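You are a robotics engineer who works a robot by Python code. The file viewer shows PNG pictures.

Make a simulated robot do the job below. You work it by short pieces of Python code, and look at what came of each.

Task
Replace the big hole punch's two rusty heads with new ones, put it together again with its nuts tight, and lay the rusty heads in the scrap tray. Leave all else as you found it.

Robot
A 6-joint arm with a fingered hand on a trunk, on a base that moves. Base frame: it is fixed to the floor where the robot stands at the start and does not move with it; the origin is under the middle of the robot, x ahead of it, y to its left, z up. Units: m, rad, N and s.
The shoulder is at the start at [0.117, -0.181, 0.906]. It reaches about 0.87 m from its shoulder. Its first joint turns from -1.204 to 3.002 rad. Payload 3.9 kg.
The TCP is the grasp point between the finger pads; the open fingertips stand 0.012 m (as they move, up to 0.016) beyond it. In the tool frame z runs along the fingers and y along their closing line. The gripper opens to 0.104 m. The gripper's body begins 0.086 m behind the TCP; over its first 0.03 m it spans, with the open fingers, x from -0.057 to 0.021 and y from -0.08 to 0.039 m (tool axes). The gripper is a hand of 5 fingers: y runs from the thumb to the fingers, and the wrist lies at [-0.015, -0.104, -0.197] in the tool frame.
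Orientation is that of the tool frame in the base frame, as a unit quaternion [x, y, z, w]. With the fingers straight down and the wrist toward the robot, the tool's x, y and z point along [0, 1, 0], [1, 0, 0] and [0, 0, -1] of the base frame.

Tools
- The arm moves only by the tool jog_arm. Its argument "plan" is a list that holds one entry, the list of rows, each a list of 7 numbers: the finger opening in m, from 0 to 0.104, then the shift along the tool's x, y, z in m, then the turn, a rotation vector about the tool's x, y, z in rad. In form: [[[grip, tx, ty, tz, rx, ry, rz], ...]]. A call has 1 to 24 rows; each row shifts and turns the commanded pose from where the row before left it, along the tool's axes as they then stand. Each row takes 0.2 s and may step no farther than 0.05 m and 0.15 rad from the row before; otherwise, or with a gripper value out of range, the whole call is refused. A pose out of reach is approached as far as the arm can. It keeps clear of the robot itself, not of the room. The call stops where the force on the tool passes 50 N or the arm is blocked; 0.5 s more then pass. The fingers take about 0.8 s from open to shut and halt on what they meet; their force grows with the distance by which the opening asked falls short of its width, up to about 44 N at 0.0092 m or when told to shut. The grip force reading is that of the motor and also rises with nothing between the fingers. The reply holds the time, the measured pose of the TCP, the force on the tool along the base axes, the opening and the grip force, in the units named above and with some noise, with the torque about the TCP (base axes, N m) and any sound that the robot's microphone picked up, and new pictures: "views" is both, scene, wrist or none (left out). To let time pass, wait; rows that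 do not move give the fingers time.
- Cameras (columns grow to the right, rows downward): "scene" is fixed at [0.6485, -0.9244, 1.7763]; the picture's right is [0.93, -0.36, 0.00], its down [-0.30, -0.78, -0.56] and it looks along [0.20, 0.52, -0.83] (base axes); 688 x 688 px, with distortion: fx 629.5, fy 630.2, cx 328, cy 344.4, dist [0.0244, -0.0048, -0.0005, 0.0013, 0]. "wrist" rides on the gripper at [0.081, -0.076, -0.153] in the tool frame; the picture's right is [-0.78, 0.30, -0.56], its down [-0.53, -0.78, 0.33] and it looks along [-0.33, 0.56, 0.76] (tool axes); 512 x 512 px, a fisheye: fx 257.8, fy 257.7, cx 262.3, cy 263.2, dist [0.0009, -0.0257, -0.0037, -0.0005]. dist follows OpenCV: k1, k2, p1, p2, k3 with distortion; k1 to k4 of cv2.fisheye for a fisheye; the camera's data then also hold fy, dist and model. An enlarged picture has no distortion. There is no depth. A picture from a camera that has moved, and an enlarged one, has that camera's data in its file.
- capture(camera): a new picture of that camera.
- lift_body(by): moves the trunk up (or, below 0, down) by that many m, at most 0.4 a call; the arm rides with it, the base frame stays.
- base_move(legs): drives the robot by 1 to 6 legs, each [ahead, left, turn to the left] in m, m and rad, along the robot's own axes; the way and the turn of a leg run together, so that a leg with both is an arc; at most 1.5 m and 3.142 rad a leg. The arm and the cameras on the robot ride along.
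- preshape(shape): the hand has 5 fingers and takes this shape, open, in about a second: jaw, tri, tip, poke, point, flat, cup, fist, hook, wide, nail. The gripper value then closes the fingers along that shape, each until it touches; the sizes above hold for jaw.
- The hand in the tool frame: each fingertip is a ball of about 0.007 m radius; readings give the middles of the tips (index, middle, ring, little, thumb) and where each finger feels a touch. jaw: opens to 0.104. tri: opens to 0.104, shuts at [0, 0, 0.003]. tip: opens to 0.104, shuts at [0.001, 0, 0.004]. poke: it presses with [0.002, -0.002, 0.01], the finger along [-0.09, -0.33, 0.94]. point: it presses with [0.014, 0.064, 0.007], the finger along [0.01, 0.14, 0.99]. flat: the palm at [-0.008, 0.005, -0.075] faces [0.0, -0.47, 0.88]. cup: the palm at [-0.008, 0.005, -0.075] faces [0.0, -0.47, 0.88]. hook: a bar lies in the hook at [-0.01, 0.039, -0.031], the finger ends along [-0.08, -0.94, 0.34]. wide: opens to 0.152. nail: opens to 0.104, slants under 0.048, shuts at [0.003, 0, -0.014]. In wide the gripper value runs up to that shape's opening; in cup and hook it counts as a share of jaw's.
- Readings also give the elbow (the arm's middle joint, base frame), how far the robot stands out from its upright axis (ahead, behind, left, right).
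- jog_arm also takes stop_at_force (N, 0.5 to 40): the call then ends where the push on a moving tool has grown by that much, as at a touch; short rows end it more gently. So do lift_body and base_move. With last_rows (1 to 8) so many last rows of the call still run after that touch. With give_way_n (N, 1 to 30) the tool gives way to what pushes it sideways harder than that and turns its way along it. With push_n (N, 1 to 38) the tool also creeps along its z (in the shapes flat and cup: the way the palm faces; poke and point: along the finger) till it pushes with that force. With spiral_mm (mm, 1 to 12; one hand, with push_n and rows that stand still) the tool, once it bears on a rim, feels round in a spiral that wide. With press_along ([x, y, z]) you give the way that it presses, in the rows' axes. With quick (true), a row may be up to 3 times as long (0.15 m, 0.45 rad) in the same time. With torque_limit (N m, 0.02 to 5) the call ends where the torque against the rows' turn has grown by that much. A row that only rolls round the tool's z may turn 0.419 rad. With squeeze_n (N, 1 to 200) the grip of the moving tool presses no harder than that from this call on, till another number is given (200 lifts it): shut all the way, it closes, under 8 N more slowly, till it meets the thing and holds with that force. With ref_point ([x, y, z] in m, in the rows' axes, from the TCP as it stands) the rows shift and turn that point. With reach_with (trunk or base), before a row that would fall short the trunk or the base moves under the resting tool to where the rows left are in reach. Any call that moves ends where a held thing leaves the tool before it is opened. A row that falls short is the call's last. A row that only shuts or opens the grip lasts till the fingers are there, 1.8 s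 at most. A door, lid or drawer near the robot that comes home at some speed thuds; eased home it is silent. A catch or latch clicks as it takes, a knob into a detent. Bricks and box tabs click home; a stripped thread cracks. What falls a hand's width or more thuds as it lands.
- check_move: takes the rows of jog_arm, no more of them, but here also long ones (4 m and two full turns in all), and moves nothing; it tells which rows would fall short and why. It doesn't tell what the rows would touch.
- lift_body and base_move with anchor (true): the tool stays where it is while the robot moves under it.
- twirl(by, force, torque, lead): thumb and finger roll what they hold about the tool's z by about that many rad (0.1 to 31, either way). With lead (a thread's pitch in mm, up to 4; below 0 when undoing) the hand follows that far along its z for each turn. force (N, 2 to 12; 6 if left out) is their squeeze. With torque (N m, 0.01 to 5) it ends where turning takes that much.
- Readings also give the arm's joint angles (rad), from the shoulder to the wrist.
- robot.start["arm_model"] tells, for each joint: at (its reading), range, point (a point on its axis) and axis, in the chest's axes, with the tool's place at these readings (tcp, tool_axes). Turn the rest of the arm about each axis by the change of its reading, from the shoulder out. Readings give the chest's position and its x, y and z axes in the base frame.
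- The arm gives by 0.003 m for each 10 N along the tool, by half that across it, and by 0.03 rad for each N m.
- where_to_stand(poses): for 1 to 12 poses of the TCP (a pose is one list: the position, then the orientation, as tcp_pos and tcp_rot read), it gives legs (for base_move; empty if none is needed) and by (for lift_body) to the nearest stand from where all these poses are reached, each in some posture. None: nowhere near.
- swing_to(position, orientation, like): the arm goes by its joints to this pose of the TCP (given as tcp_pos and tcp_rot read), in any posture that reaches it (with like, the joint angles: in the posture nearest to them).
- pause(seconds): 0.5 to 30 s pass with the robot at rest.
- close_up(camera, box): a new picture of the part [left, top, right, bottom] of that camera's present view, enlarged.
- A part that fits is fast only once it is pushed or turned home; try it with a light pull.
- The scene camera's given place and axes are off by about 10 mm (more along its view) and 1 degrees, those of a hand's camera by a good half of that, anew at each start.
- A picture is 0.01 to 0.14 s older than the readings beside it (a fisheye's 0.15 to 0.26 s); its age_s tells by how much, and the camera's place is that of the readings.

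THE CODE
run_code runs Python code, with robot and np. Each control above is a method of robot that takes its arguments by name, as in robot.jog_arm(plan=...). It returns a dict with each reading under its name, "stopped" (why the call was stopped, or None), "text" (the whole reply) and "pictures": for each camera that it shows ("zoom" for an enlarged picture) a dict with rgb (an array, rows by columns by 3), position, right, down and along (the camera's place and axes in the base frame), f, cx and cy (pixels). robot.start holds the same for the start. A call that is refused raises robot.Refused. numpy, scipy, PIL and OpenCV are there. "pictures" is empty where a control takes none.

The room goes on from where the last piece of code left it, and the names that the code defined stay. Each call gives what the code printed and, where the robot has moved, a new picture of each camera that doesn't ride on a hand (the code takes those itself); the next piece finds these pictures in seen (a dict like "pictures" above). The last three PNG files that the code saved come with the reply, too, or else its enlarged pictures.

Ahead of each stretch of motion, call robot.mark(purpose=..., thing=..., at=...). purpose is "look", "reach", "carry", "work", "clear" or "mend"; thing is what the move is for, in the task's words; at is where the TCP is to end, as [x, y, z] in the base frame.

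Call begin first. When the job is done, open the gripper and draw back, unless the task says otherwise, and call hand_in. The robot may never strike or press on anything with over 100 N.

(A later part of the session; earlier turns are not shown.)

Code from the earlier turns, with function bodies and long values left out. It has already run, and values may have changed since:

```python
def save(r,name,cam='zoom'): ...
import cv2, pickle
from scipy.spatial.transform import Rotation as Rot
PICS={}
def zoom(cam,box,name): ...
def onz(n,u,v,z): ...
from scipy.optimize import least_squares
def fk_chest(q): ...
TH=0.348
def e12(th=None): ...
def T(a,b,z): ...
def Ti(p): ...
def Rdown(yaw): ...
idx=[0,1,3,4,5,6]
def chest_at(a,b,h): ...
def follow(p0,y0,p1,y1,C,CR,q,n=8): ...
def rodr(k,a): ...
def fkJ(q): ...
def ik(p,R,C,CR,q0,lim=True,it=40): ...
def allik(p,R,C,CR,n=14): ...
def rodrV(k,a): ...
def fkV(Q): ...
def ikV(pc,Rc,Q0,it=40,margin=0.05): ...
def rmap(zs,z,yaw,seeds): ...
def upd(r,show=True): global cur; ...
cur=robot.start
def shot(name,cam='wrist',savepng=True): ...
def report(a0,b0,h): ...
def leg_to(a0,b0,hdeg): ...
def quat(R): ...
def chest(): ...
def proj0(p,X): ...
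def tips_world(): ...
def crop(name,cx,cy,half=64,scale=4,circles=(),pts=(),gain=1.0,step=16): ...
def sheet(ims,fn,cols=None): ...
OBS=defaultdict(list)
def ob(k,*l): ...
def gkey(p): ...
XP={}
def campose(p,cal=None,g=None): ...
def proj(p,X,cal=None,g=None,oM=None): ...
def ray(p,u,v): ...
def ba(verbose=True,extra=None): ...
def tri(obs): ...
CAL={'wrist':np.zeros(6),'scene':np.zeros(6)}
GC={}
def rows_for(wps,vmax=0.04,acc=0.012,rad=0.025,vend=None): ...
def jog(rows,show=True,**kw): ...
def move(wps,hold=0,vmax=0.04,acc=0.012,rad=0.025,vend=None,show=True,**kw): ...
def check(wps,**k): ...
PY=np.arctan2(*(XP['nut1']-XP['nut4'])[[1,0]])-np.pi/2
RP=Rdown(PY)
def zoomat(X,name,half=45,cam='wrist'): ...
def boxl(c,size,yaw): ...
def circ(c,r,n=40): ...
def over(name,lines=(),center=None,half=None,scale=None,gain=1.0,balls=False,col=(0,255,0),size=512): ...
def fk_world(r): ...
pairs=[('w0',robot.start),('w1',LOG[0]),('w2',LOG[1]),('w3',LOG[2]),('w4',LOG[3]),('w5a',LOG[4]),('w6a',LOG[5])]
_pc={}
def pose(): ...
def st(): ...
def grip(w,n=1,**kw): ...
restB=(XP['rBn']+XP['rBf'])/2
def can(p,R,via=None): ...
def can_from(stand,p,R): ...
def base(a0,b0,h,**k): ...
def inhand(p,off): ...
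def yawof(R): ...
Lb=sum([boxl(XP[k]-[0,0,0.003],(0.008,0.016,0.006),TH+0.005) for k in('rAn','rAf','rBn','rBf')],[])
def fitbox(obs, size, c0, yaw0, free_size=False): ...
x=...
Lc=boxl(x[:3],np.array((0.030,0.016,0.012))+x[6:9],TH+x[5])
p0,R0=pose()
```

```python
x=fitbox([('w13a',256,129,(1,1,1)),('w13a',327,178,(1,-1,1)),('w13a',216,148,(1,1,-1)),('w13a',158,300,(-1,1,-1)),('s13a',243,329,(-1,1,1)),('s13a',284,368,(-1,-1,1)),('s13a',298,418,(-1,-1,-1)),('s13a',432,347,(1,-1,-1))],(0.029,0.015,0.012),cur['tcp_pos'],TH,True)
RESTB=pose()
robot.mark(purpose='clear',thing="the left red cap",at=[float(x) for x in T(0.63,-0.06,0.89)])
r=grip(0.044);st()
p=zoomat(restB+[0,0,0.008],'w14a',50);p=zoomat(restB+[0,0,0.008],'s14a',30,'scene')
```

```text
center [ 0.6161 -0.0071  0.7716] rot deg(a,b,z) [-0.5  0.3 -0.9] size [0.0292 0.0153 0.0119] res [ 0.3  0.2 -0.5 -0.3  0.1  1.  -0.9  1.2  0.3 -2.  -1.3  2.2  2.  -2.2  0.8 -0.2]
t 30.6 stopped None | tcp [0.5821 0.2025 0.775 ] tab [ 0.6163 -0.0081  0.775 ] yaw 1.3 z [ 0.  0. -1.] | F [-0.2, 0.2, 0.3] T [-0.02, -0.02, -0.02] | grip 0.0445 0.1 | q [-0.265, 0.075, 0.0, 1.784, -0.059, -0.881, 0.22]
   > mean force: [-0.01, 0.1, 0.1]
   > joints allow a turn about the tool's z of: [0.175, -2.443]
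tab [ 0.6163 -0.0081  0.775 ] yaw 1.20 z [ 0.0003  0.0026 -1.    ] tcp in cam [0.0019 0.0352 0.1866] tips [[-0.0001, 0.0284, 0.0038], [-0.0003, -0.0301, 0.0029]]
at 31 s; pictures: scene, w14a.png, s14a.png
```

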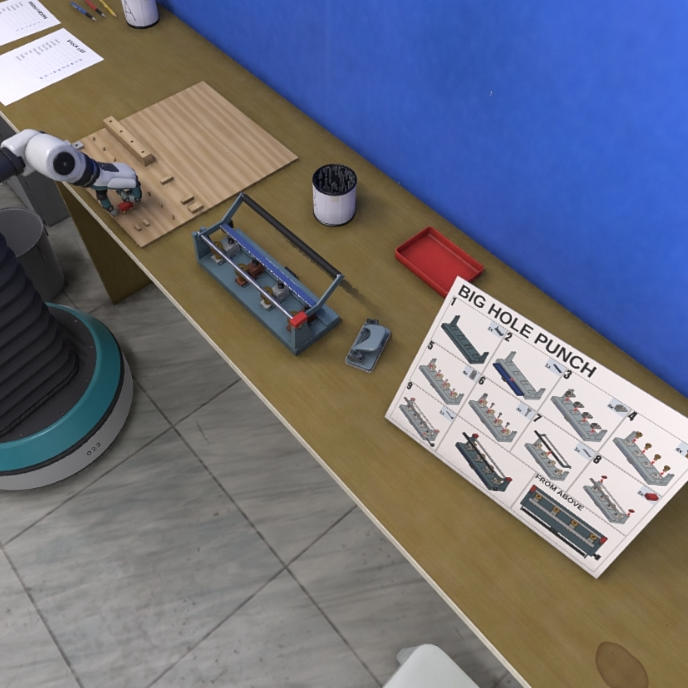

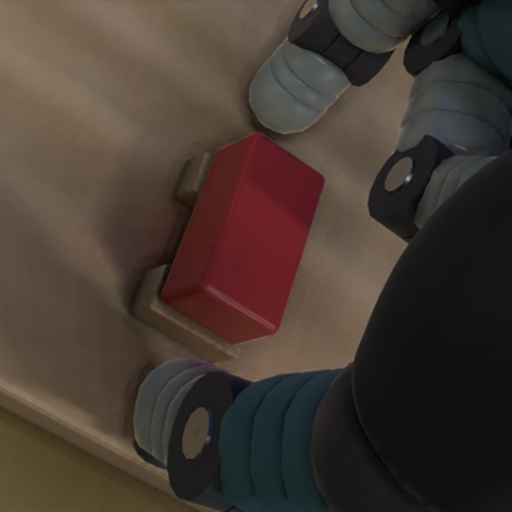

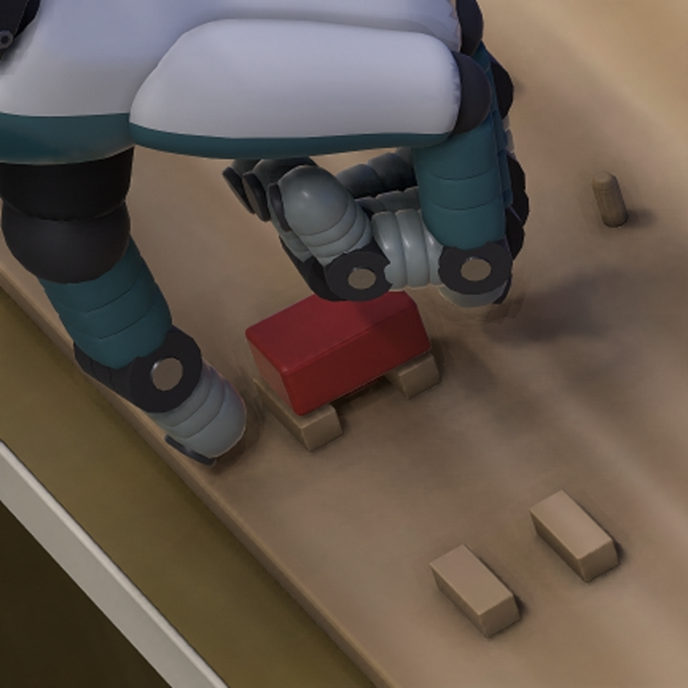

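```python
p0,R0=pose()
r=move([(p0+[0,0,0.04],),(T(0.64,-0.09,0.90),RP)],vmax=0.035)
robot.mark(purpose='reach',thing="the right red cap",at=[float(x) for x in XP['capR']])
base(0.23,0.04,10)
wp=[(T(0.675,-0.5,0.90),RP),(XP['capR']+[0,0,0.022],RP)]
check(wp+[(XP['capR']+[0,0,-0.002],RP)])
r=move(wp,hold=1);st()
p=zoomat(XP['capR']+[0,0,0.0],'w15a',50);p=zoomat(XP['capR']+[0,0,0.005],'s15a',30,'scene')
p=zoomat(XP['nut3']+T(0.02,0.03,0),'w15b',60)
```

```text
t 32.4 stopped None | tcp [0.6315 0.1329 0.8998] tab [ 0.639  -0.0904  0.8998] yaw 1.8 z [-0.002 -0.003 -1.   ] | F [0.8, 0.0, -0.3] T [0.0, -0.02, 0.03] | grip 0.0443 0.1 | q [-0.305, 0.567, 0.0, 2.105, 0.264, -1.138, 0.464]
   > joints allow a turn about the tool's z of: [1.745, -2.094]
t 34.6 stopped None | tcp [ 0.6977 -0.0067  0.8994] tab [ 0.6536 -0.2442  0.8994] yaw 2.1 z [ 0.  0. -1.] | F [0.8, -0.7, 0.2] T [0.0, 0.0, 0.0] | grip 0.0443 0.1 | q [-0.309, 0.576, 0.0, 2.105, 0.274, -1.131, 0.461]
stand [0.2296 0.0402] 10.0
11 every row is in reach
fingertips at the last pose, as now bent (base frame): [[0.851, -0.27, 0.85], [0.824, -0.289, 0.902], [0.827, -0.306, 0.91], [0.831, -0.318, 0.916], [0.797, -0.292, 0.851]]
t 37.7 stopped None | tcp [ 0.8009 -0.2281  0.9004] tab [ 0.6751 -0.4875  0.9004] yaw 2.1 z [-0.002  0.001 -1.   ] | F [-0.8, 0.1, 0.3] T [0.03, -0.02, 0.0] | grip 0.0443 0.0 | q [-0.927, 1.541, 0.0, 1.482, 0.349, 0.005, 1.299]
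   > out of reach, approached as far as the arm can: row 9 (row 9: the arm can't take that pose from this posture; short by 0.03 m and 0.0 rad)
   > joints allow a turn about the tool's z of: [2.967, -0.349]
tab [ 0.6751 -0.4875  0.9004] yaw 2.12 z [-0.      0.0006 -1.    ] tcp in cam [0.0033 0.0349 0.1855] tips [[-0.0001, 0.0284, 0.0038], [-0.0003, -0.0301, 0.0029]]
at 38 s; pictures: scene, w15a.png, s15a.png, w15b.png
```

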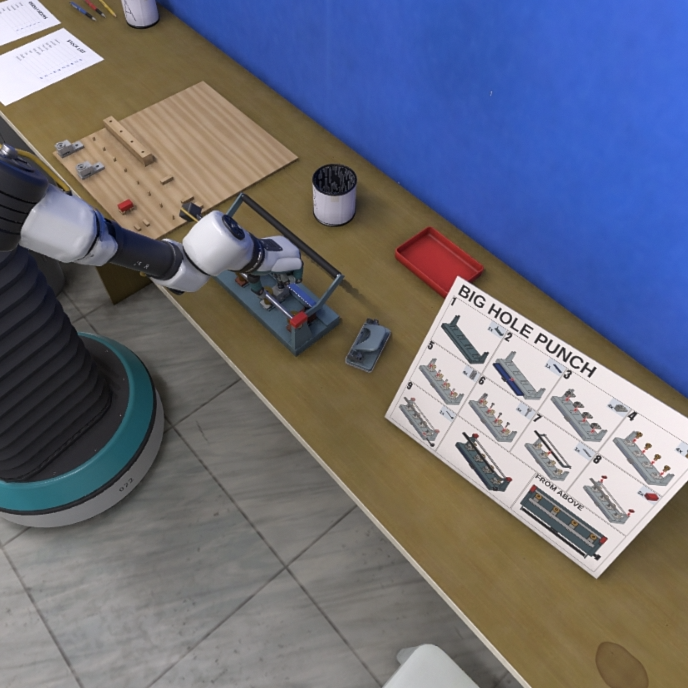

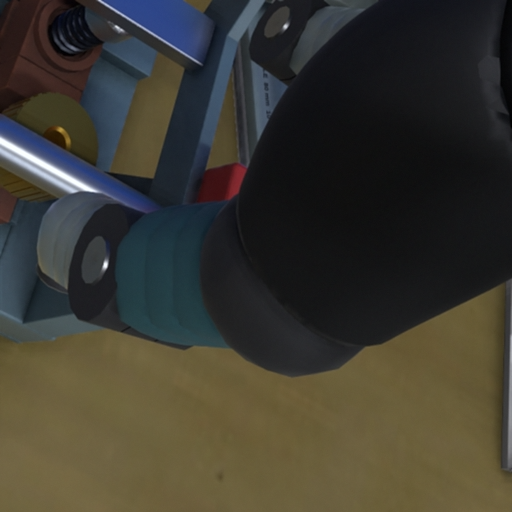

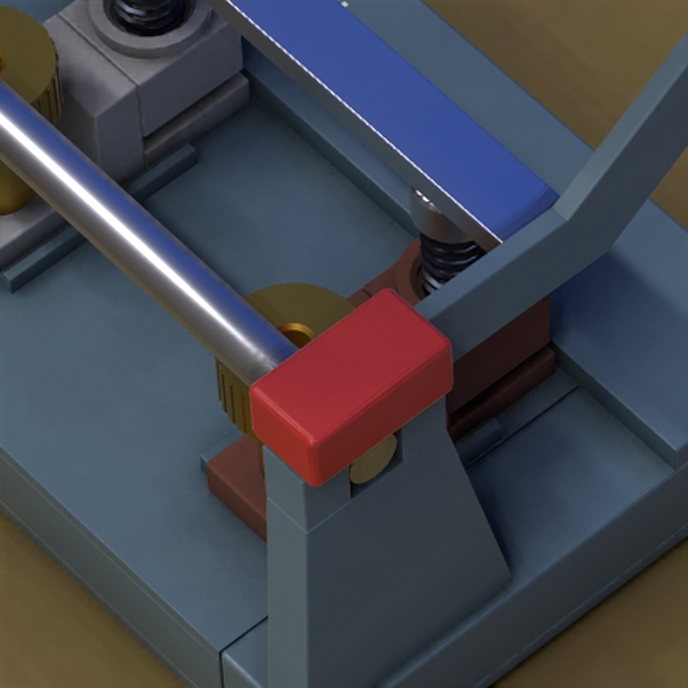

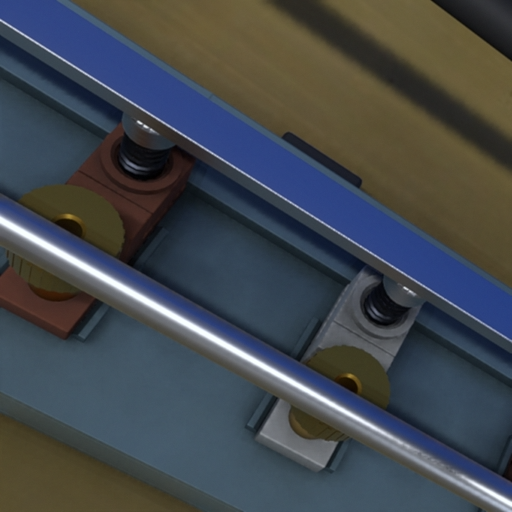

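```python
def sim(wps,stand=None,q=None,n=6,pr=True):
    C,CR=chest();CR=Rot.from_matrix(CR).as_matrix()
    if stand is not None:
        Rz=Rot.from_euler('z',TH+np.radians(stand[2])).as_matrix();C=T(stand[0],stand[1],0)+Rz@np.array([-0.0255,-0.004,C[2]]);CR=Rz
    q=np.array(cur['joint angles']) if q is None else np.array(q)
    p0,R0,_,_=fkJ(q);p0=C+CR@p0;R0=CR@R0;worst=9
    for w in wps:
        p1,R1=w[0],(w[1] if len(w)>1 and w[1] is not None else R0);rv=Rot.from_matrix(R1@R0.T).as_rotvec();m=9;mb=9
        for t in np.linspace(0,1,n+1)[1:]:
            q,e=ik(p0+(p1-p0)*t,Rot.from_rotvec(rv*t).as_matrix()@R0,C,CR,q);sv=np.linalg.svd(fkJ(q)[2])[1][-1]
            m=min(m,sv if e<1e-3 else -e);mb=min(mb,q[1]+0.4*q[0])
        if pr:print(Ti(p1).round(3),q[idx].round(2),'minsv %.3f body %.2f'%(m,mb))
        p0,R0=p1,R1;worst=min(worst,m)
    return q,worst
for stand in [(0.23,0.04,10),(0.235,-0.017,10),(0.22,-0.03,10),(0.21,-0.04,10),(0.22,0.04,2)]:
    print(stand);sim([(XP['capR']+[0,0,0.022],RP),(XP['capR']+[0,0,-0.002],RP),(XP['capR']+[0,0,0.03],RP)],stand)
```

```text
(0.23, 0.04, 10)
[ 0.68  -0.545  0.877] [-0.33  1.2   1.29  1.49 -0.52 -0.28] minsv 0.008 body 1.07
[ 0.68  -0.545  0.853] [-0.22  1.1   1.21  1.44 -0.58 -0.37] minsv 0.037 body 1.01
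[ 0.68  -0.545  0.885] [-0.37  1.25  1.32  1.52 -0.5  -0.25] minsv 0.035 body 1.03
(0.235, -0.017, 10)
[ 0.68  -0.545  0.877] [-0.54  1.25  1.54  1.12 -0.39  0.22] minsv 0.005 body 1.04
[ 0.68  -0.545  0.853] [-0.41  1.12  1.47  1.12 -0.48  0.06] minsv 0.030 body 0.95
[ 0.68  -0.545  0.885] [-0.6   1.32  1.56  1.11 -0.33  0.3 ] minsv 0.022 body 0.97
(0.22, -0.03, 10)
[ 0.68  -0.545  0.877] [-0.41  1.16  1.53  1.07 -0.51  0.18] minsv 0.010 body 1.00
[ 0.68  -0.545  0.853] [-0.32  1.05  1.46  1.05 -0.56  0.06] minsv 0.039 body 0.93
[ 0.68  -0.545  0.885] [-0.45  1.21  1.55  1.07 -0.48  0.23] minsv 0.034 body 0.94
(0.21, -0.04, 10)
[ 0.68  -0.545  0.877] [-0.34  1.11  1.53  1.02 -0.57  0.16] minsv 0.013 body 0.97
[ 0.68  -0.545  0.853] [-0.26  1.01  1.46  1.   -0.61  0.06] minsv 0.044 body 0.91
[ 0.68  -0.545  0.885] [-0.37  1.15  1.55  1.03 -0.56  0.2 ] minsv 0.040 body 0.92
(0.22, 0.04, 2)
[ 0.68  -0.545  0.877] [ 0.18  0.89  1.15  1.14 -0.88 -0.43] minsv 0.028 body 0.96
[ 0.68  -0.545  0.853] [ 0.22  0.84  1.05  1.13 -0.86 -0.52] minsv 0.050 body 0.93
[ 0.68  -0.545  0.885] [ 0.16  0.91  1.18  1.14 -0.88 -0.41] minsv 0.050 body 0.94
at 38 s; pictures: none, as the robot has not moved
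```

```python
ob('nut2',('w15b',68,226,2));ob('nut3',('w15b',347,384,2));ob('nut4',('w15a',58,138,2),('s15a',293,336,2));ob('capR',('s15a',352,366,2))
ba(verbose=['capR','nut1','nut2','nut3','nut4'])
base(0.23,0.04,2)
wp=[(XP['capR']+T(-0.02,0,0.035),RP),(XP['capR']+[0,0,0.02],RP)]
sim(wp)
r=move(wp,hold=1,vmax=0.025);st()
p=zoomat(XP['capR']+[0,0,0.005],'w16a',50);p=zoomat(XP['capR']+[0,0,0.005],'s16a',30,'scene')
Lc=boxl(XP['capR']-[0,0,0.006],(0.029,0.015,0.012),PY)
sheet([over('w16a',Lc,balls=True,gain=1.3,scale=1),over('s16a',Lc,balls=True,half=256,scale=1)],'a.png',2)
```

```text
wrist [ 0.0063  0.004   0.0074 -0.0053  0.0011 -0.0111] [0.0019 0.0019 0.0022 0.0007 0.0009 0.0014]
scene [-0.0129 -0.0058 -0.0009 -0.0053 -0.0031  0.0047] [0.0041 0.0048 0.0036 0.0049 0.0045 0.0057] cost 35.825760583248645 135
[('w0b', 'board_nr', [-2.0, 2.8]), ('w2a', 'nut1', [-3.1, -1.2]), ('w2a', 'capL', [2.7, -1.6]), ('w5a', 'nut1', [-0.0, 2.6]), ('s5a', 'nut2', [-3.3, 1.2]), ('s15a', 'nut4', [1.8, -2.5]), ('w0a', 'capR', [0.1, -2.8]), ('w4t', 'known', [-0.8, -8.3]), ('w4i', 'known', [1.0, 10.4]), ('s4t', 'known', [-3.2, -4.6])]
nut1 [ 0.6843 -0.2731  0.8151] [0.9 0.9 1.2]
nut2 [ 0.6872 -0.3528  0.8152] [1.1 1.2 1.8]
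nut3 [ 0.6896 -0.4318  0.8166] [1.2 1.  1.5]
nut4 [ 0.6924 -0.5117  0.8165] [1.3 1.1 1.5]
capR [ 0.6791 -0.5455  0.8554] [1.3 1.1 1.5]
t 38.6 stopped None | tcp [ 0.7454 -0.3108  0.9003] tab [ 0.5947 -0.5464  0.9003] yaw -6.0 z [ 0.002  0.003 -1.   ] | F [-0.1, 0.5, 1.0] T [0.01, -0.01, 0.04] | grip 0.0443 0.1 | q [-0.925, 1.538, 0.0, 1.484, 0.346, 0.003, 1.3]
stand [0.2294 0.0427] 1.7
[ 0.659 -0.545  0.89 ] [ 0.01  1.    1.3   1.21 -0.82 -0.32] minsv 0.021 body 1.00
[ 0.679 -0.545  0.875] [ 0.16  0.9   1.17  1.13 -0.87 -0.42] minsv 0.053 body 0.96
t 39.1 stopped None | tcp [ 0.7481 -0.309   0.8994] tab [ 0.5979 -0.5456  0.8994] yaw -6.1 z [-0.     0.003 -1.   ] | F [0.7, -0.3, -0.7] T [0.01, 0.02, 0.02] | grip 0.0443 0.1 | q [-0.925, 1.543, 0.0, 1.487, 0.372, -0.002, 1.279]
   > out of reach, approached as far as the arm can: row 1 (row 1: the arm can't take that pose from this posture; short by 0.01 m and 0.017 rad)
   > joints allow a turn about the tool's z of: [0.0, -0.349]
tab [ 0.5979 -0.5456  0.8994] yaw -6.08 z [-0.0023 -0.0002 -1.    ] tcp in cam [0.0031 0.0342 0.1869] tips [[-0.0001, 0.0284, 0.0038], [-0.0003, -0.0301, 0.0029]]
at 39 s; pictures: scene, w16a.png, s16a.png, a.png
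```

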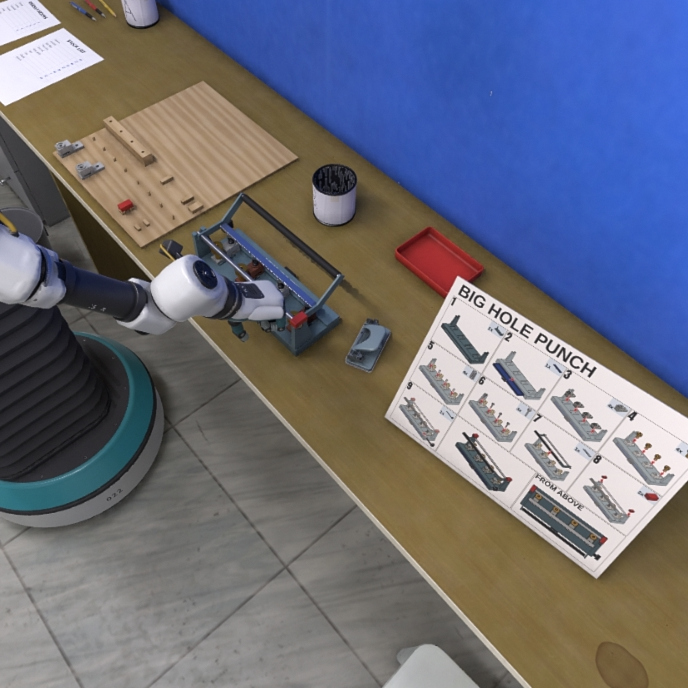

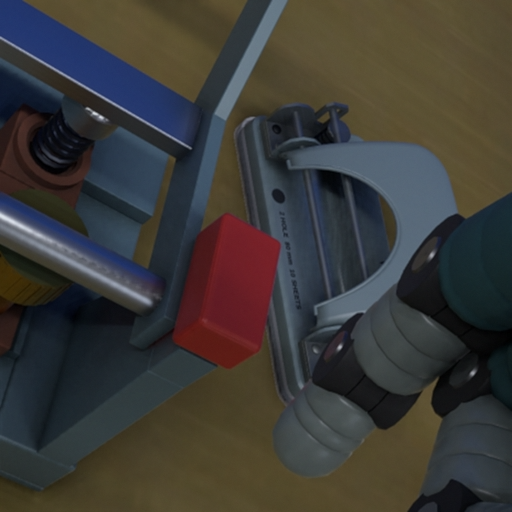

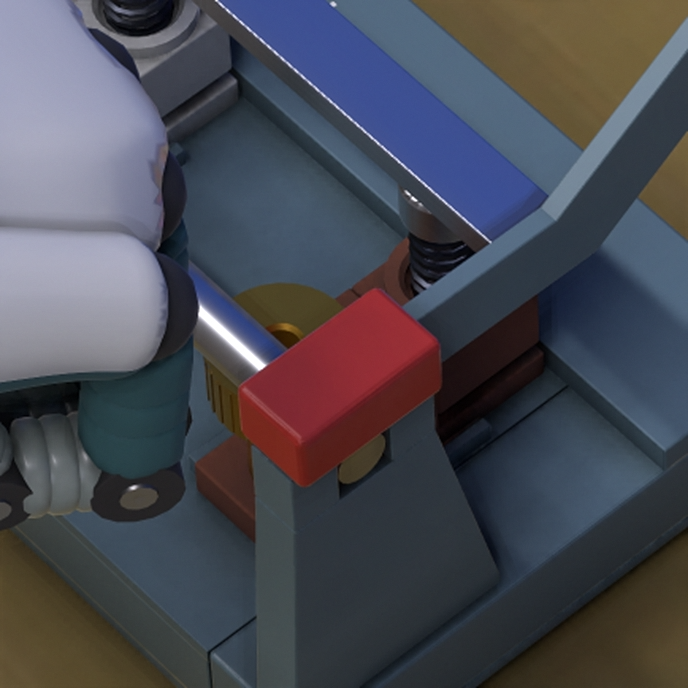

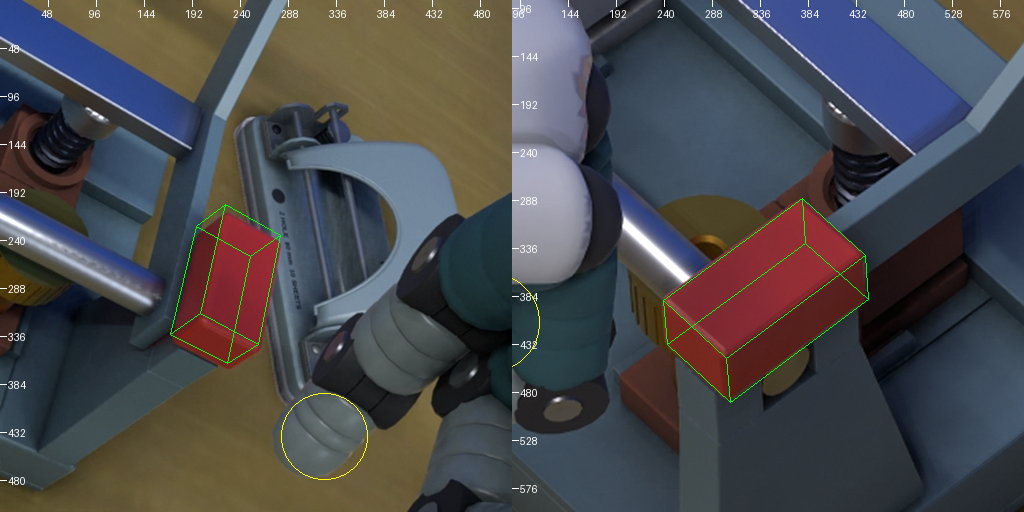

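```python
def swing_sim(p,R,like,n=10):
    C,CR=chest();CR=Rot.from_matrix(CR).as_matrix();q1,e=ik(p,R,C,CR,like);q0=np.array(cur['joint angles']);print(q1.round(2),e)
    for t in np.linspace(0,1,n+1):
        pp,RR,_,_=fkJ(q0+(q1-q0)*t);pp=C+CR@pp;RR=CR@RR;tips=pp+np.array(cur['fingertips'])@RR.T
        print(round(t,1),Ti(pp).round(3),'z',RR[:,2].round(2),'idx',Ti(tips[0]).round(3),'thumb',Ti(tips[4]).round(3))
    return q1
tp=XP['capR']+T(-0.005,0,0.04)
q1=swing_sim(tp,RP,[0.01,1.0,0,1.3,1.21,-0.82,-0.32])
```

```text
[ 0.07  0.97  0.    1.27  1.17 -0.86 -0.33] 6.575785638288625e-07
0.0 [ 0.596 -0.544  0.902] z [ 0. -0. -1.] idx [ 0.625 -0.548  0.898] thumb [ 0.566 -0.542  0.899]
0.1 [ 0.607 -0.578  0.916] z [ 0.07 -0.06 -1.  ] idx [ 0.635 -0.583  0.914] thumb [ 0.578 -0.574  0.911]
0.2 [ 0.612 -0.606  0.926] z [ 0.12 -0.12 -0.99] idx [ 0.64  -0.612  0.925] thumb [ 0.583 -0.601  0.92 ]
0.3 [ 0.613 -0.627  0.931] z [ 0.13 -0.16 -0.98] idx [ 0.641 -0.635  0.93 ] thumb [ 0.584 -0.622  0.925]
0.4 [ 0.612 -0.641  0.931] z [ 0.12 -0.19 -0.97] idx [ 0.64  -0.649  0.93 ] thumb [ 0.583 -0.634  0.925]
0.5 [ 0.612 -0.646  0.926] z [ 0.1  -0.2  -0.97] idx [ 0.64  -0.654  0.925] thumb [ 0.583 -0.639  0.921]
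0.6 [ 0.615 -0.641  0.918] z [ 0.07 -0.19 -0.98] idx [ 0.642 -0.649  0.916] thumb [ 0.586 -0.635  0.914]
0.7 [ 0.622 -0.629  0.909] z [ 0.04 -0.16 -0.99] idx [ 0.65  -0.636  0.906] thumb [ 0.593 -0.623  0.906]
0.8 [ 0.634 -0.608  0.901] z [ 0.02 -0.12 -0.99] idx [ 0.662 -0.613  0.897] thumb [ 0.604 -0.604  0.898]
0.9 [ 0.652 -0.58   0.896] z [ 0.   -0.06 -1.  ] idx [ 0.68  -0.582  0.892] thumb [ 0.622 -0.578  0.893]
1.0 [ 0.674 -0.545  0.895] z [-0. -0. -1.] idx [ 0.702 -0.544  0.892] thumb [ 0.644 -0.547  0.892]
at 39 s; pictures: none, as the robot has not moved
```

```python
def swing(p,R,like):
    q,e=ik(p,R,chest()[0],Rot.from_matrix(chest()[1]).as_matrix(),like)
    return upd(robot.swing_to(position=[float(x) for x in p],orientation=quat(R),like=[float(x) for x in q]))
x=fitbox([('w16a',226,211,(1,1,1)),('w16a',282,240,(1,-1,1)),('w16a',196,234,(1,1,-1)),('w16a',171,339,(-1,1,-1)),('w16a',227,369,(-1,-1,-1)),('w16a',261,349,(-1,-1,1)),('s16a',378,286,(1,1,1)),('s16a',238,388,(-1,1,1)),('s16a',299,442,(-1,-1,1)),('s16a',302,491,(-1,-1,-1)),('s16a',443,389,(1,-1,-1)),('s16a',441,342,(1,-1,1))],(0.029,0.015,0.012),XP['capR'],PY,True)
tp=XP['capR']+T(-0.001,0,0.035)
r=swing(tp,RP,q1);st()
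p=zoomat(XP['capR']+[0,0,0.012],'w17a',55);p=zoomat(XP['capR']+[0,0,0.012],'s17a',30,'scene')
sheet([over('w17a',Lc,balls=True,gain=1.3,scale=1),over('s17a',Lc,balls=True,half=256,scale=1)],'a.png',2)
```

```text
center [ 0.6783 -0.5459  0.8498] rot deg(a,b,z) [-1.   1.2 -0.2] size [0.0292 0.0147 0.0127] res [ 1.2 -5.2 -0.3 -3.9  1.  -2.7  0.9 -0.7  1.7 -2.6  0.  -4.2 -0.5  2.7 -1.4  0.8 -0.8  2.7 -0.3  1.9 -1.6  3.1 -1.7  1.5]
t 42.7 stopped None | tcp [ 0.8229 -0.281   0.8899] tab [ 0.6777 -0.5448  0.8899] yaw 2.4 z [-0.003  0.002 -1.   ] | F [0.1, -0.1, 0.3] T [0.02, 0.02, 0.01] | grip 0.0443 0.1 | q [0.093, 0.96, 0.0, 1.255, 1.171, -0.862, -0.356]
tab [ 0.6777 -0.5448  0.8899] yaw 2.40 z [-0.0041  0.0023 -1.    ] tcp in cam [0.0002 0.0342 0.1857] tips [[-0.0001, 0.0284, 0.0038], [-0.0003, -0.0301, 0.0029]]
at 43 s; pictures: scene, w17a.png, s17a.png, a.png
```

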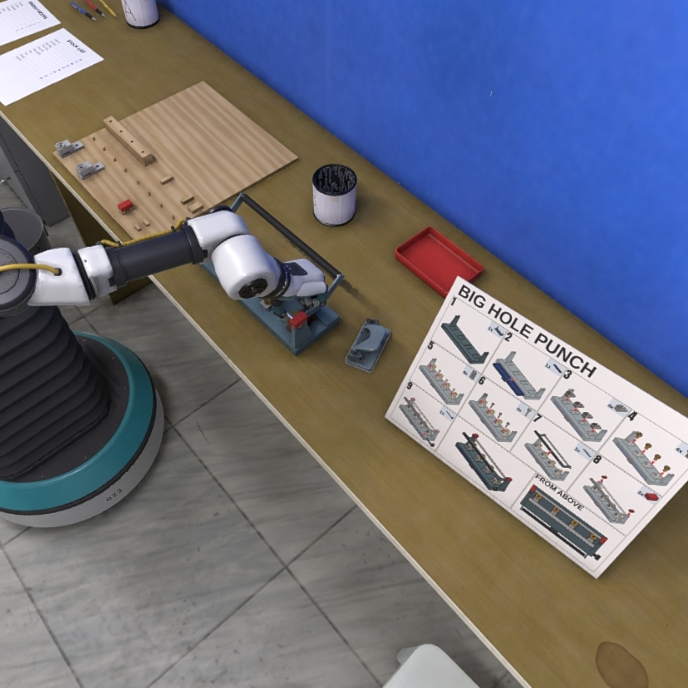

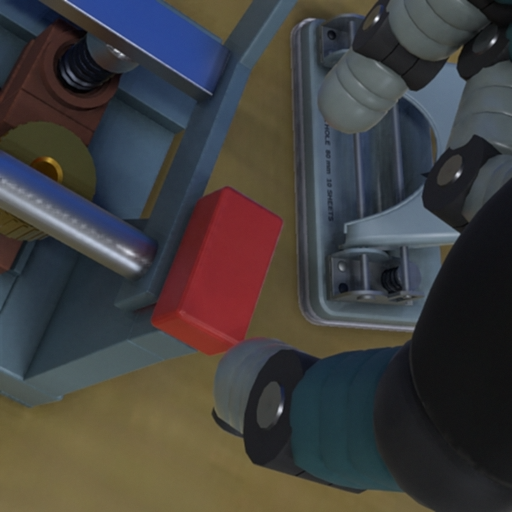

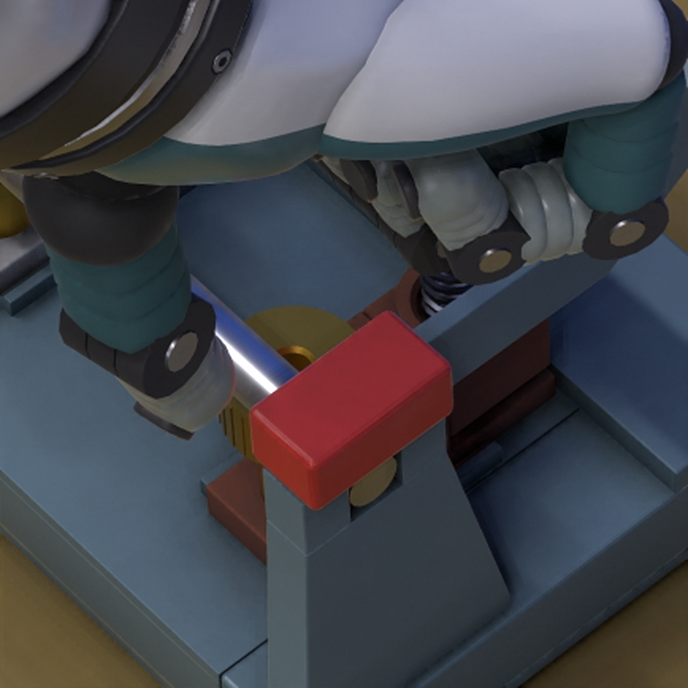

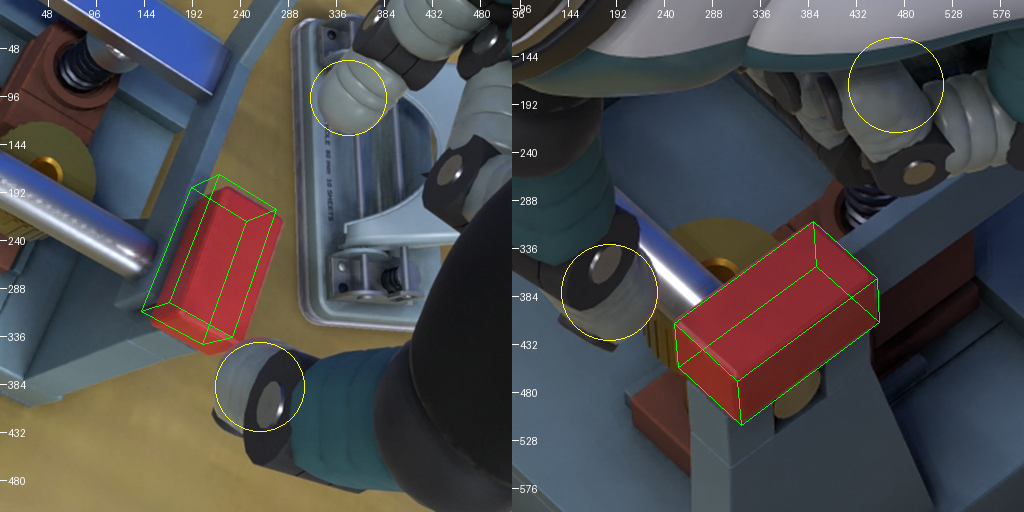

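```python
r=upd(robot.pause(seconds=0.5));st()
p=zoomat(XP['capR']+[0,0,0.012],'w18a',55);p=zoomat(XP['capR']+[0,0,0.012],'s18a',30,'scene')
print(PICS['w17a']['position'],PICS['w18a']['position'])
sheet([over('w18a',Lc,balls=True,gain=1.3,scale=1),over('s18a',Lc,balls=True,half=256,scale=1)],'a.png',2)
```

```text
t 43.2 stopped None | tcp [ 0.823  -0.281   0.8901] tab [ 0.6778 -0.5448  0.8901] yaw 2.4 z [-0.003  0.002 -1.   ] | F [0.0, 1.0, 0.6] T [-0.02, 0.02, 0.03] | grip 0.0443 0.0 | q [0.093, 0.96, 0.0, 1.255, 1.171, -0.862, -0.356]
   > mean force: [-0.06, -0.13, 0.12]
tab [ 0.6778 -0.5448  0.8901] yaw 2.41 z [-0.0037  0.0021 -1.    ] tcp in cam [0.0002 0.0342 0.1856] tips [[-0.0001, 0.0284, 0.0038], [-0.0003, -0.0301, 0.0029]]
[ 0.7219 -0.2361  1.043 ] [ 0.722  -0.2361  1.0431]
at 43 s; pictures: scene, w18a.png, s18a.png, a.png
```

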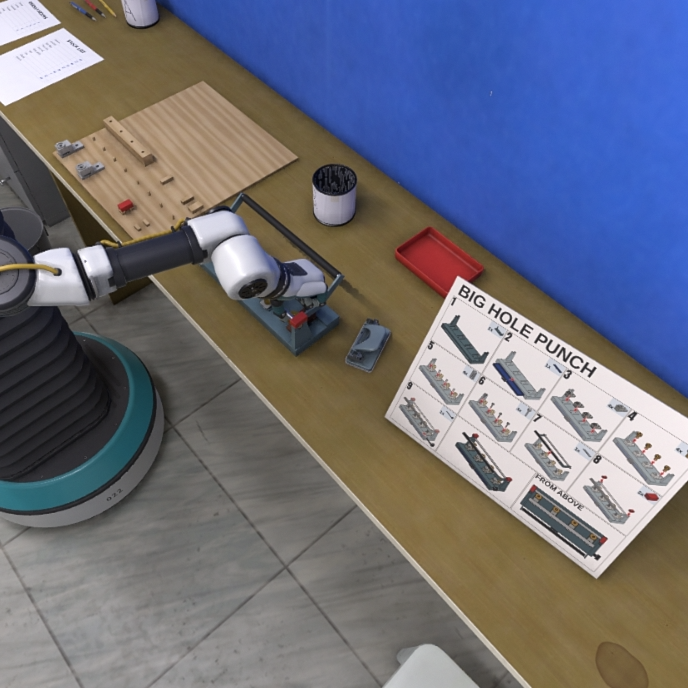

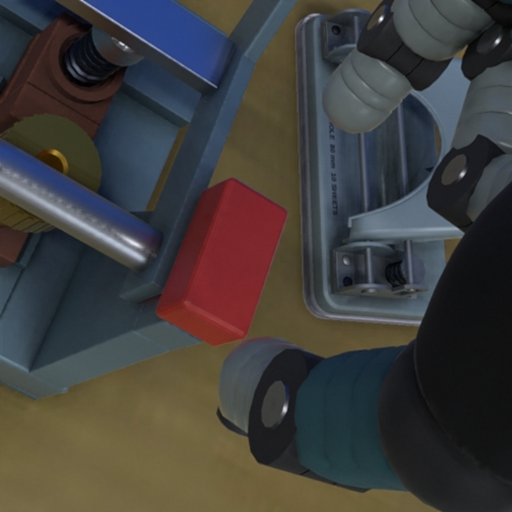

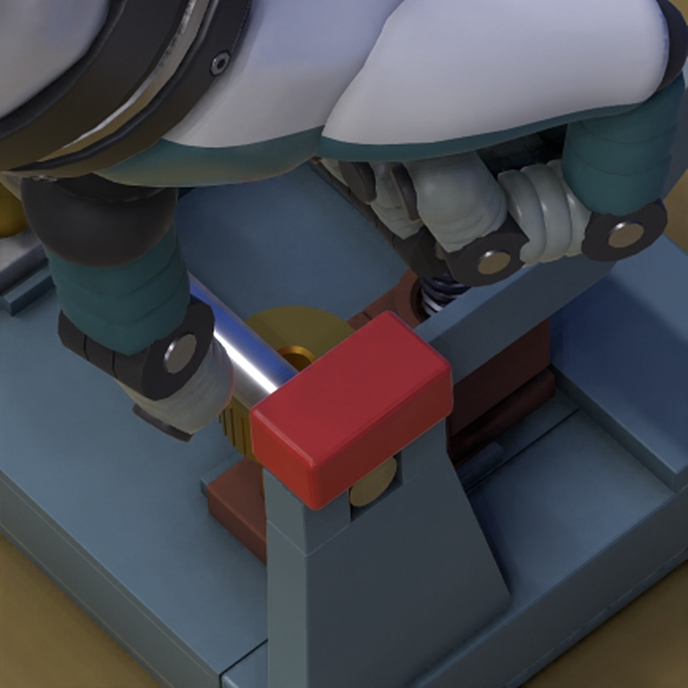

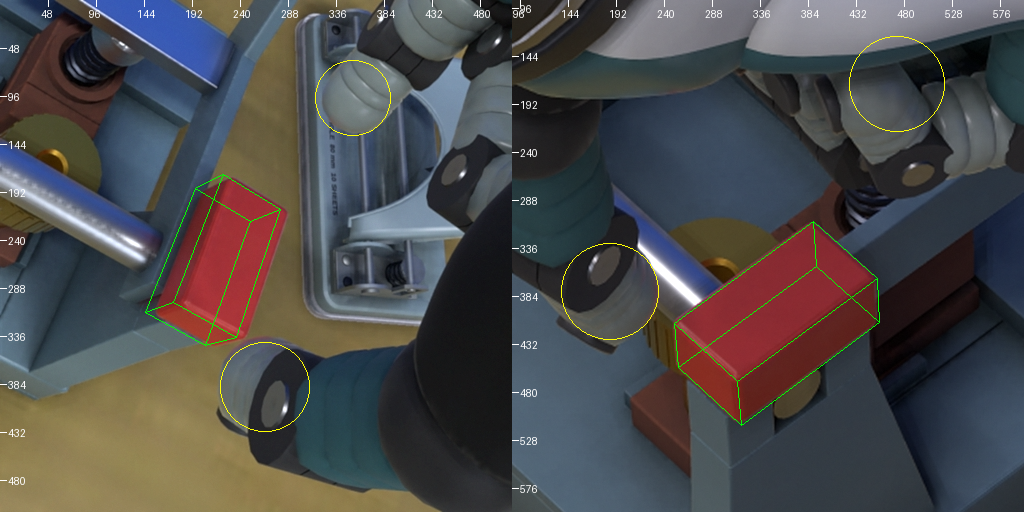

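```python
T0=np.array([0.0017,0.0348,0.1866])
tcp_of={}
for n,r in pairs: tcp_of[gkey(dict(PICS[n],cam='wrist'))]=np.array(r['tcp_pos'])
for n,p in PICS.items():
    if p.get('cam')=='wrist' and 'tcp' in p: tcp_of[gkey(p)]=p['tcp']
ob('cR1',('w16a',226,211,2),('w18a',232,176,2),('s16a',378,286,2))
ob('cR2',('w16a',282,240,2),('w18a',289,210,2),('s16a',441,342,2))
ob('cR3',('w16a',171,339,2),('w18a',154,312,2))
ob('cR4',('w16a',227,369,2),('w18a',215,346,2),('s16a',302,491,2))
ob('cL1',('w4b',262,220,2),('w6a',211,182,2),('w7a',234,148,2),('s6a',391,365,2))
ob('cL2',('w4b',322,254,2),('w6a',264,214,2),('w7a',307,192,2),('s6a',432,402,2))
ob('cL3',('w4b',185,353,2),('w6a',142,308,2),('w7a',142,318,2))
ob('cL4',('w4b',243,386,2),('w6a',197,340,2),('w7a',216,363,2),('s6a',335,499,2))
ob('nut4',('w18a',52,161,2));ob('nut1',('w6a',256,285,2))
ob('basefl',('w4b',269,38),('w6a',172,28),('s5a',624,390))
ob('bfl2',('w4b',219,131),('w6a',130,115),('w7a',99,70),('w9a',130,75))
ob('upl',('w4b',88,409),('w6a',25,361),('w9a',3,374))
ob('upl2',('w4b',166,249),('w6a',92,214),('w7a',55,201),('w9a',81,196))
ob('rB1',('w11a',211,152,2),('w14a',207,151,2));ob('rB2',('w11a',166,260,2),('w14a',167,264,2))
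def gcs():
    for g in GC:
        nm=[n for n,p in PICS.items() if p.get('cam')=='wrist' and gkey(p)==g]
        if g in tcp_of and nm:
            p=PICS[nm[0]];M=np.stack([p['right'],p['down'],p['along']],1);d=tcp_of[g]-(p['position']+M@T0)
            print(nm[0],'est',(M.T@GC[g][3:]*1000).round(1),'tcp-cam',(M.T@d*1000).round(1))
SIG_R,SIG_T=0.0003,0.0015
ba(verbose=['capL','capR']);gcs()
```

```text
wrist [ 0.0057  0.0034  0.0078 -0.0051  0.0008 -0.011 ] [0.0022 0.0022 0.0025 0.0007 0.0009 0.0012]
scene [-0.0106 -0.0036 -0.0024 -0.0068  0.0001  0.0019] [0.0038 0.0043 0.0033 0.0045 0.0043 0.0052] cost 47.77985636567773 185
[('w0b', 'board_nr', [-1.9, 3.1]), ('w2a', 'nut1', [-3.2, -1.2]), ('w5a', 'nut1', [-0.4, 2.8]), ('s5a', 'nut2', [-3.6, 1.2]), ('w6a', 'nut1', [-1.0, 3.0]), ('w6a', 'bfl2', [0.9, -3.0]), ('w0a', 'capR', [0.4, -2.6]), ('w4t', 'known', [-1.3, -6.2]), ('w4i', 'known', [0.7, 11.5]), ('s4t', 'known', [-2.7, -6.4])]
capL [ 0.6685 -0.2407  0.8541] [0.8 0.9 1.2]
capR [ 0.6795 -0.546   0.8546] [1.2 1.1 1.5]
w1 est [ 0.6 -0.3  0.1] tcp-cam [-0.  -0.6 -0. ]
w0a est [-1.8 -0.8 -0.8] tcp-cam [-1.8 -1.6  0.6]
w2 est [ 1.1 -0.8 -0.8] tcp-cam [ 0.3 -0.4 -0.7]
w4 est [-0.6  0.5  0.2] tcp-cam [-0.8  0.5  1.2]
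w3 est [-0.2  1.1  0.3] tcp-cam [-0.8  0.5  1.2]
w5a est [ 0.3 -0.2  0.2] tcp-cam [ 1.   0.3 -0.3]
w10c est [1.9 2.3 0.3] tcp-cam [-0.1  1.2 -2.1]
w15a est [-0.1 -0.5 -0.4] tcp-cam [ 1.6  0.1 -1. ]
w11a est [ 0.1  0.2 -0. ] tcp-cam [1.4 0.9 1. ]
w14a est [-0.1 -0.2  0. ] tcp-cam [0.2 0.4 0. ]
w7a est [ 1.1 -0.7 -0.8] tcp-cam [-0.4 -0.1 -0.3]
w9a est [-0.5  0.8 -0.9] tcp-cam [-0.4  0.7  0.3]
w6a est [ 0.5 -0.1  1.2] tcp-cam [ 1.1  0.4 -0.3]
w16a est [ 0.3 -0.9 -0.3] tcp-cam [ 1.4 -0.6  0.3]
w18a est [-1.3  0.1 -0.5] tcp-cam [-1.5 -0.6 -1. ]
at 43 s; pictures: none, as the robot has not moved
```

```python
WB=0.6
def campose(p,cal=None,g=None):
    cal=CAL[p['cam']] if cal is None else cal
    if '_o' not in p:
        p['_M']=Rot.from_matrix(np.stack([p['right'],p['down'],p['along']],1)).as_matrix();p['_o']=np.array(p['position'],float)
        t=p.get('tcp',tcp_of.get(gkey(p))) if p['cam']=='wrist' else None
        if t is not None: p['_o']=p['_o']+WB*(t-(p['_o']+p['_M']@T0))
        p['_g']=gkey(p)
    M=p['_M'];o=p['_o']+M@cal[3:];M=M@cv2.Rodrigues(cal[:3])[0]
    if g is None: g=GC.get(p['_g'])
    if g is not None: o=o+g[3:];M=cv2.Rodrigues(g[:3])[0]@M
    return o,M
_pose_raw=pose
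def pose():
    p,R=_pose_raw();pc=_pc['cam']+_pc['M']@T0;return WB*p+(1-WB)*pc,R
def zoomat(X,name,half=45,cam='wrist'):
    if cam=='wrist':
        p=robot.capture(camera='wrist')['pictures']['wrist'];p['cam']='wrist';o,M=campose(p);c=(np.array(X)-o)@M
        K=np.array([[p['f'],0,p['cx']],[0,p['fy'],p['cy']],[0,0,1]])
        u,v=cv2.fisheye.projectPoints(c.reshape(1,1,3),np.zeros(3),np.zeros(3),K,np.array(p['dist'],float))[0].ravel();W=512
    else:
        p=PICS['s0'];p['cam']='scene';u,v=proj(p,X)[0];W=688
    u=np.clip(u,half,W-half);v=np.clip(v,half,W-half)
    p=zoom(cam,[round(u-half),round(v-half),round(u-half)+2*half,round(v-half)+2*half],name)
    p['tcp']=np.array(cur['tcp_pos']);p['P'],p['R']=pose();p['tips']=tips_world();return p
def st():
    p,R=pose();print('pose',Ti(p),'yaw %.2f'%np.degrees(np.arctan2(R[1,1],R[0,1])-TH),'z',Ti(R[:,2]).round(4),'d',((_pc['M'].T@(np.array(cur['tcp_pos'])-_pc['cam'])-T0)*1000).round(1),'tips',np.array(cur['fingertips'])[[0,4]].tolist())
GC={};SIG_R,SIG_T=0.0004,0.0006
ba(verbose=['capL','capR','nut1','nut2','nut3','nut4']);st()
g=GC[gkey(PICS['w18a'])][3:];print(Ti(g))
CAPR=XP['capR']+T(-0.001,0,-0.001)
r=move([(CAPR-g,RP,0.044)],vmax=0.015,acc=0.008,vend=0.004);st()
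p=zoomat(XP['capR'],'w19a',50)
r=grip(0.0,squeeze_n=15);st()
GR=pose()
p=zoomat(XP['capR'],'w20a',50);p=zoomat(XP['capR'],'s20a',30,'scene')
```

```text
wrist [ 0.0062  0.0041  0.0065 -0.0048  0.0008 -0.0116] [0.0012 0.0013 0.0014 0.0006 0.0007 0.0011]
scene [-0.0107 -0.0033 -0.0039 -0.0066 -0.0002  0.0006] [0.0034 0.0037 0.0024 0.0038 0.0038 0.0047] cost 52.58158448926623 185
[('w0b', 'board_nr', [-2.0, 3.3]), ('w2a', 'nut1', [-3.1, -1.3]), ('s5a', 'nut2', [-3.7, 1.2]), ('w6a', 'nut1', [-1.0, 2.7]), ('w6a', 'bfl2', [1.0, -2.6]), ('w6a', 'upl', [3.0, -1.8]), ('w4t', 'known', [-1.4, -7.8]), ('w4i', 'known', [1.2, 10.3]), ('s4t', 'known', [-2.8, -6.7]), ('s4t', 'known', [1.8, 2.5])]
nut1 [ 0.6848 -0.2735  0.8149] [0.8 0.7 1.1]
nut2 [ 0.6879 -0.3532  0.8147] [0.9 1.1 1.7]
nut3 [ 0.6903 -0.4327  0.8163] [1.  0.9 1.4]
nut4 [ 0.6931 -0.5129  0.8163] [1.  0.8 1.3]
capL [ 0.6685 -0.2411  0.8544] [0.8 0.8 1.1]
capR [ 0.6798 -0.5465  0.8551] [1.  0.9 1.3]
pose [ 0.6781 -0.5455  0.8901] yaw 2.41 z [-0.0028  0.0032 -1.    ] d [-1.5 -0.6 -1. ] tips [[-0.0001, 0.0284, 0.0038], [-0.0003, -0.0301, 0.0029]]
[-0.0003 -0.0002 -0.    ]
t 44.4 stopped None | tcp [ 0.8251 -0.2826  0.8545] tab [ 0.6793 -0.547   0.8545] yaw 2.0 z [ 0.007 -0.    -1.   ] | F [0.8, -0.1, -0.3] T [-0.01, -0.01, -0.02] | grip 0.0443 0.1 | q [0.157, 0.874, 0.0, 1.133, 1.138, -0.833, -0.457]
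   > joints allow a turn about the tool's z of: [2.094, -0.349]
pose [ 0.6799 -0.5469  0.8544] yaw 1.90 z [ 0.0052 -0.0009 -1.    ] d [-0.1  1.5 -0.9] tips [[-0.0001, 0.0284, 0.0038], [-0.0003, -0.0301, 0.0029]]
t 45.9 stopped None | tcp [ 0.8256 -0.2837  0.8544] tab [ 0.6794 -0.5482  0.8544] yaw 1.8 z [ 0.007 -0.    -1.   ] | F [0.8, -1.7, -0.5] T [-0.01, -0.01, -0.08] | grip 0.0229 15.2 | q [0.155, 0.874, 0.0, 1.134, 1.134, -0.831, -0.452]
   > mean force: [0.39, -0.31, -0.03]
   > touch: [[0.0023, 0.0143, 0.0044], -, -, -, [0.0008, -0.0165, 0.0024]]
   > joints allow a turn about the tool's z of: [2.094, -0.349]
pose [ 0.6797 -0.5479  0.8545] yaw 1.77 z [ 0.005  -0.0023 -1.    ] d [ 0.2  1.1 -0.1] tips [[0.0021, 0.0178, 0.0045], [0.0005, -0.0202, 0.0034]]
at 46 s; pictures: scene, w19a.png, w20a.png, s20a.png
```

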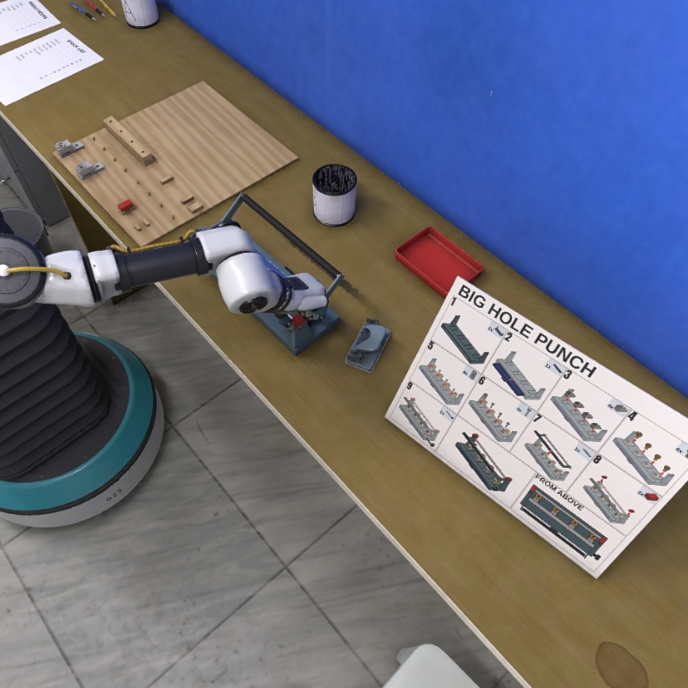

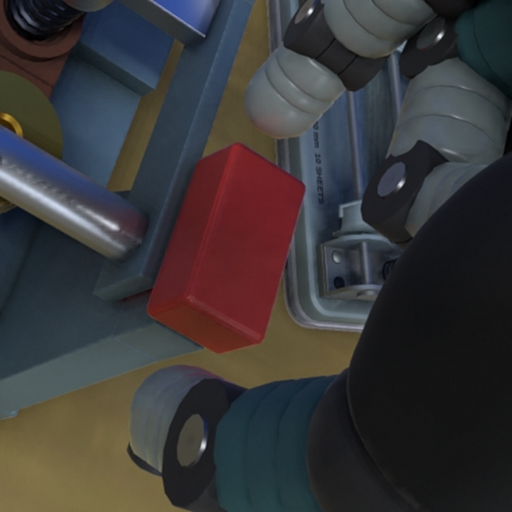

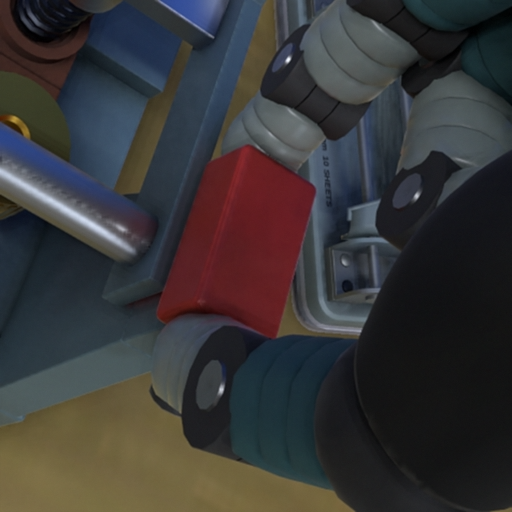

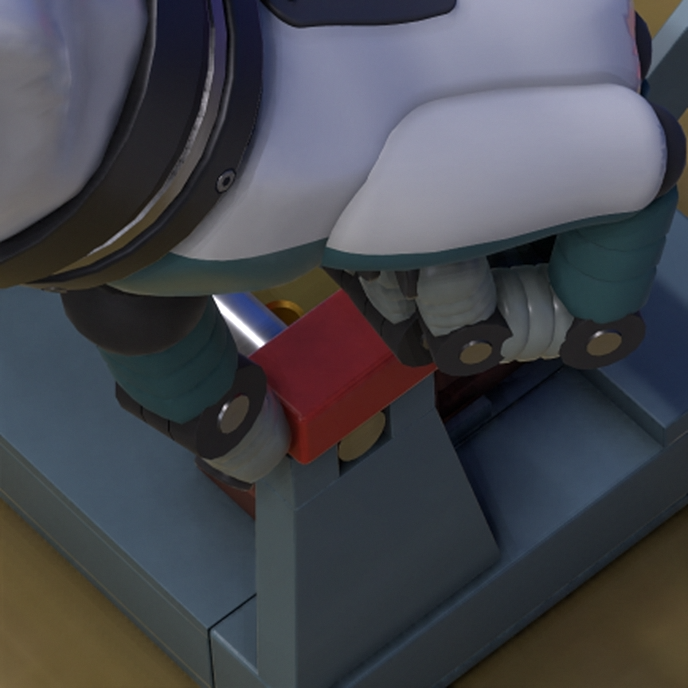

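```python
robot.mark(purpose='work',thing="the right red cap",at=[float(x) for x in GR[0]+[0,0,0.03]])
r=move([(GR[0]+[0,0,0.03],)],vmax=0.005,acc=0.002,vend=0.005,stop_at_force=15);st()
p=zoomat(XP['capR']+[0,0,0.008],'w21a',50);p=zoomat(XP['capR']+[0,0,0.008],'s21a',30,'scene')
```

```text
t 47.7 stopped None | tcp [ 0.8242 -0.2831  0.8858] tab [ 0.6783 -0.5472  0.8858] yaw 2.0 z [ 0.007 -0.    -1.   ] | F [-0.8, 0.2, -0.1] T [0.01, 0.02, 0.0] | grip 0.0221 14.9 | q [0.098, 0.944, 0.0, 1.243, 1.154, -0.848, -0.358]
   > touch: [[0.0017, 0.0139, 0.0035], -, -, -, [0.0008, -0.0165, 0.0028]]
   > joints allow a turn about the tool's z of: [2.269, -0.524]
   > heard: pop
pose [ 0.6785 -0.547   0.8849] yaw 2.00 z [ 0.006  -0.0037 -1.    ] d [ 1.4  0.1 -1.9] tips [[0.0005, 0.0178, 0.0041], [0.0005, -0.0202, 0.0034]]
at 48 s; pictures: scene, w21a.png, s21a.png
```

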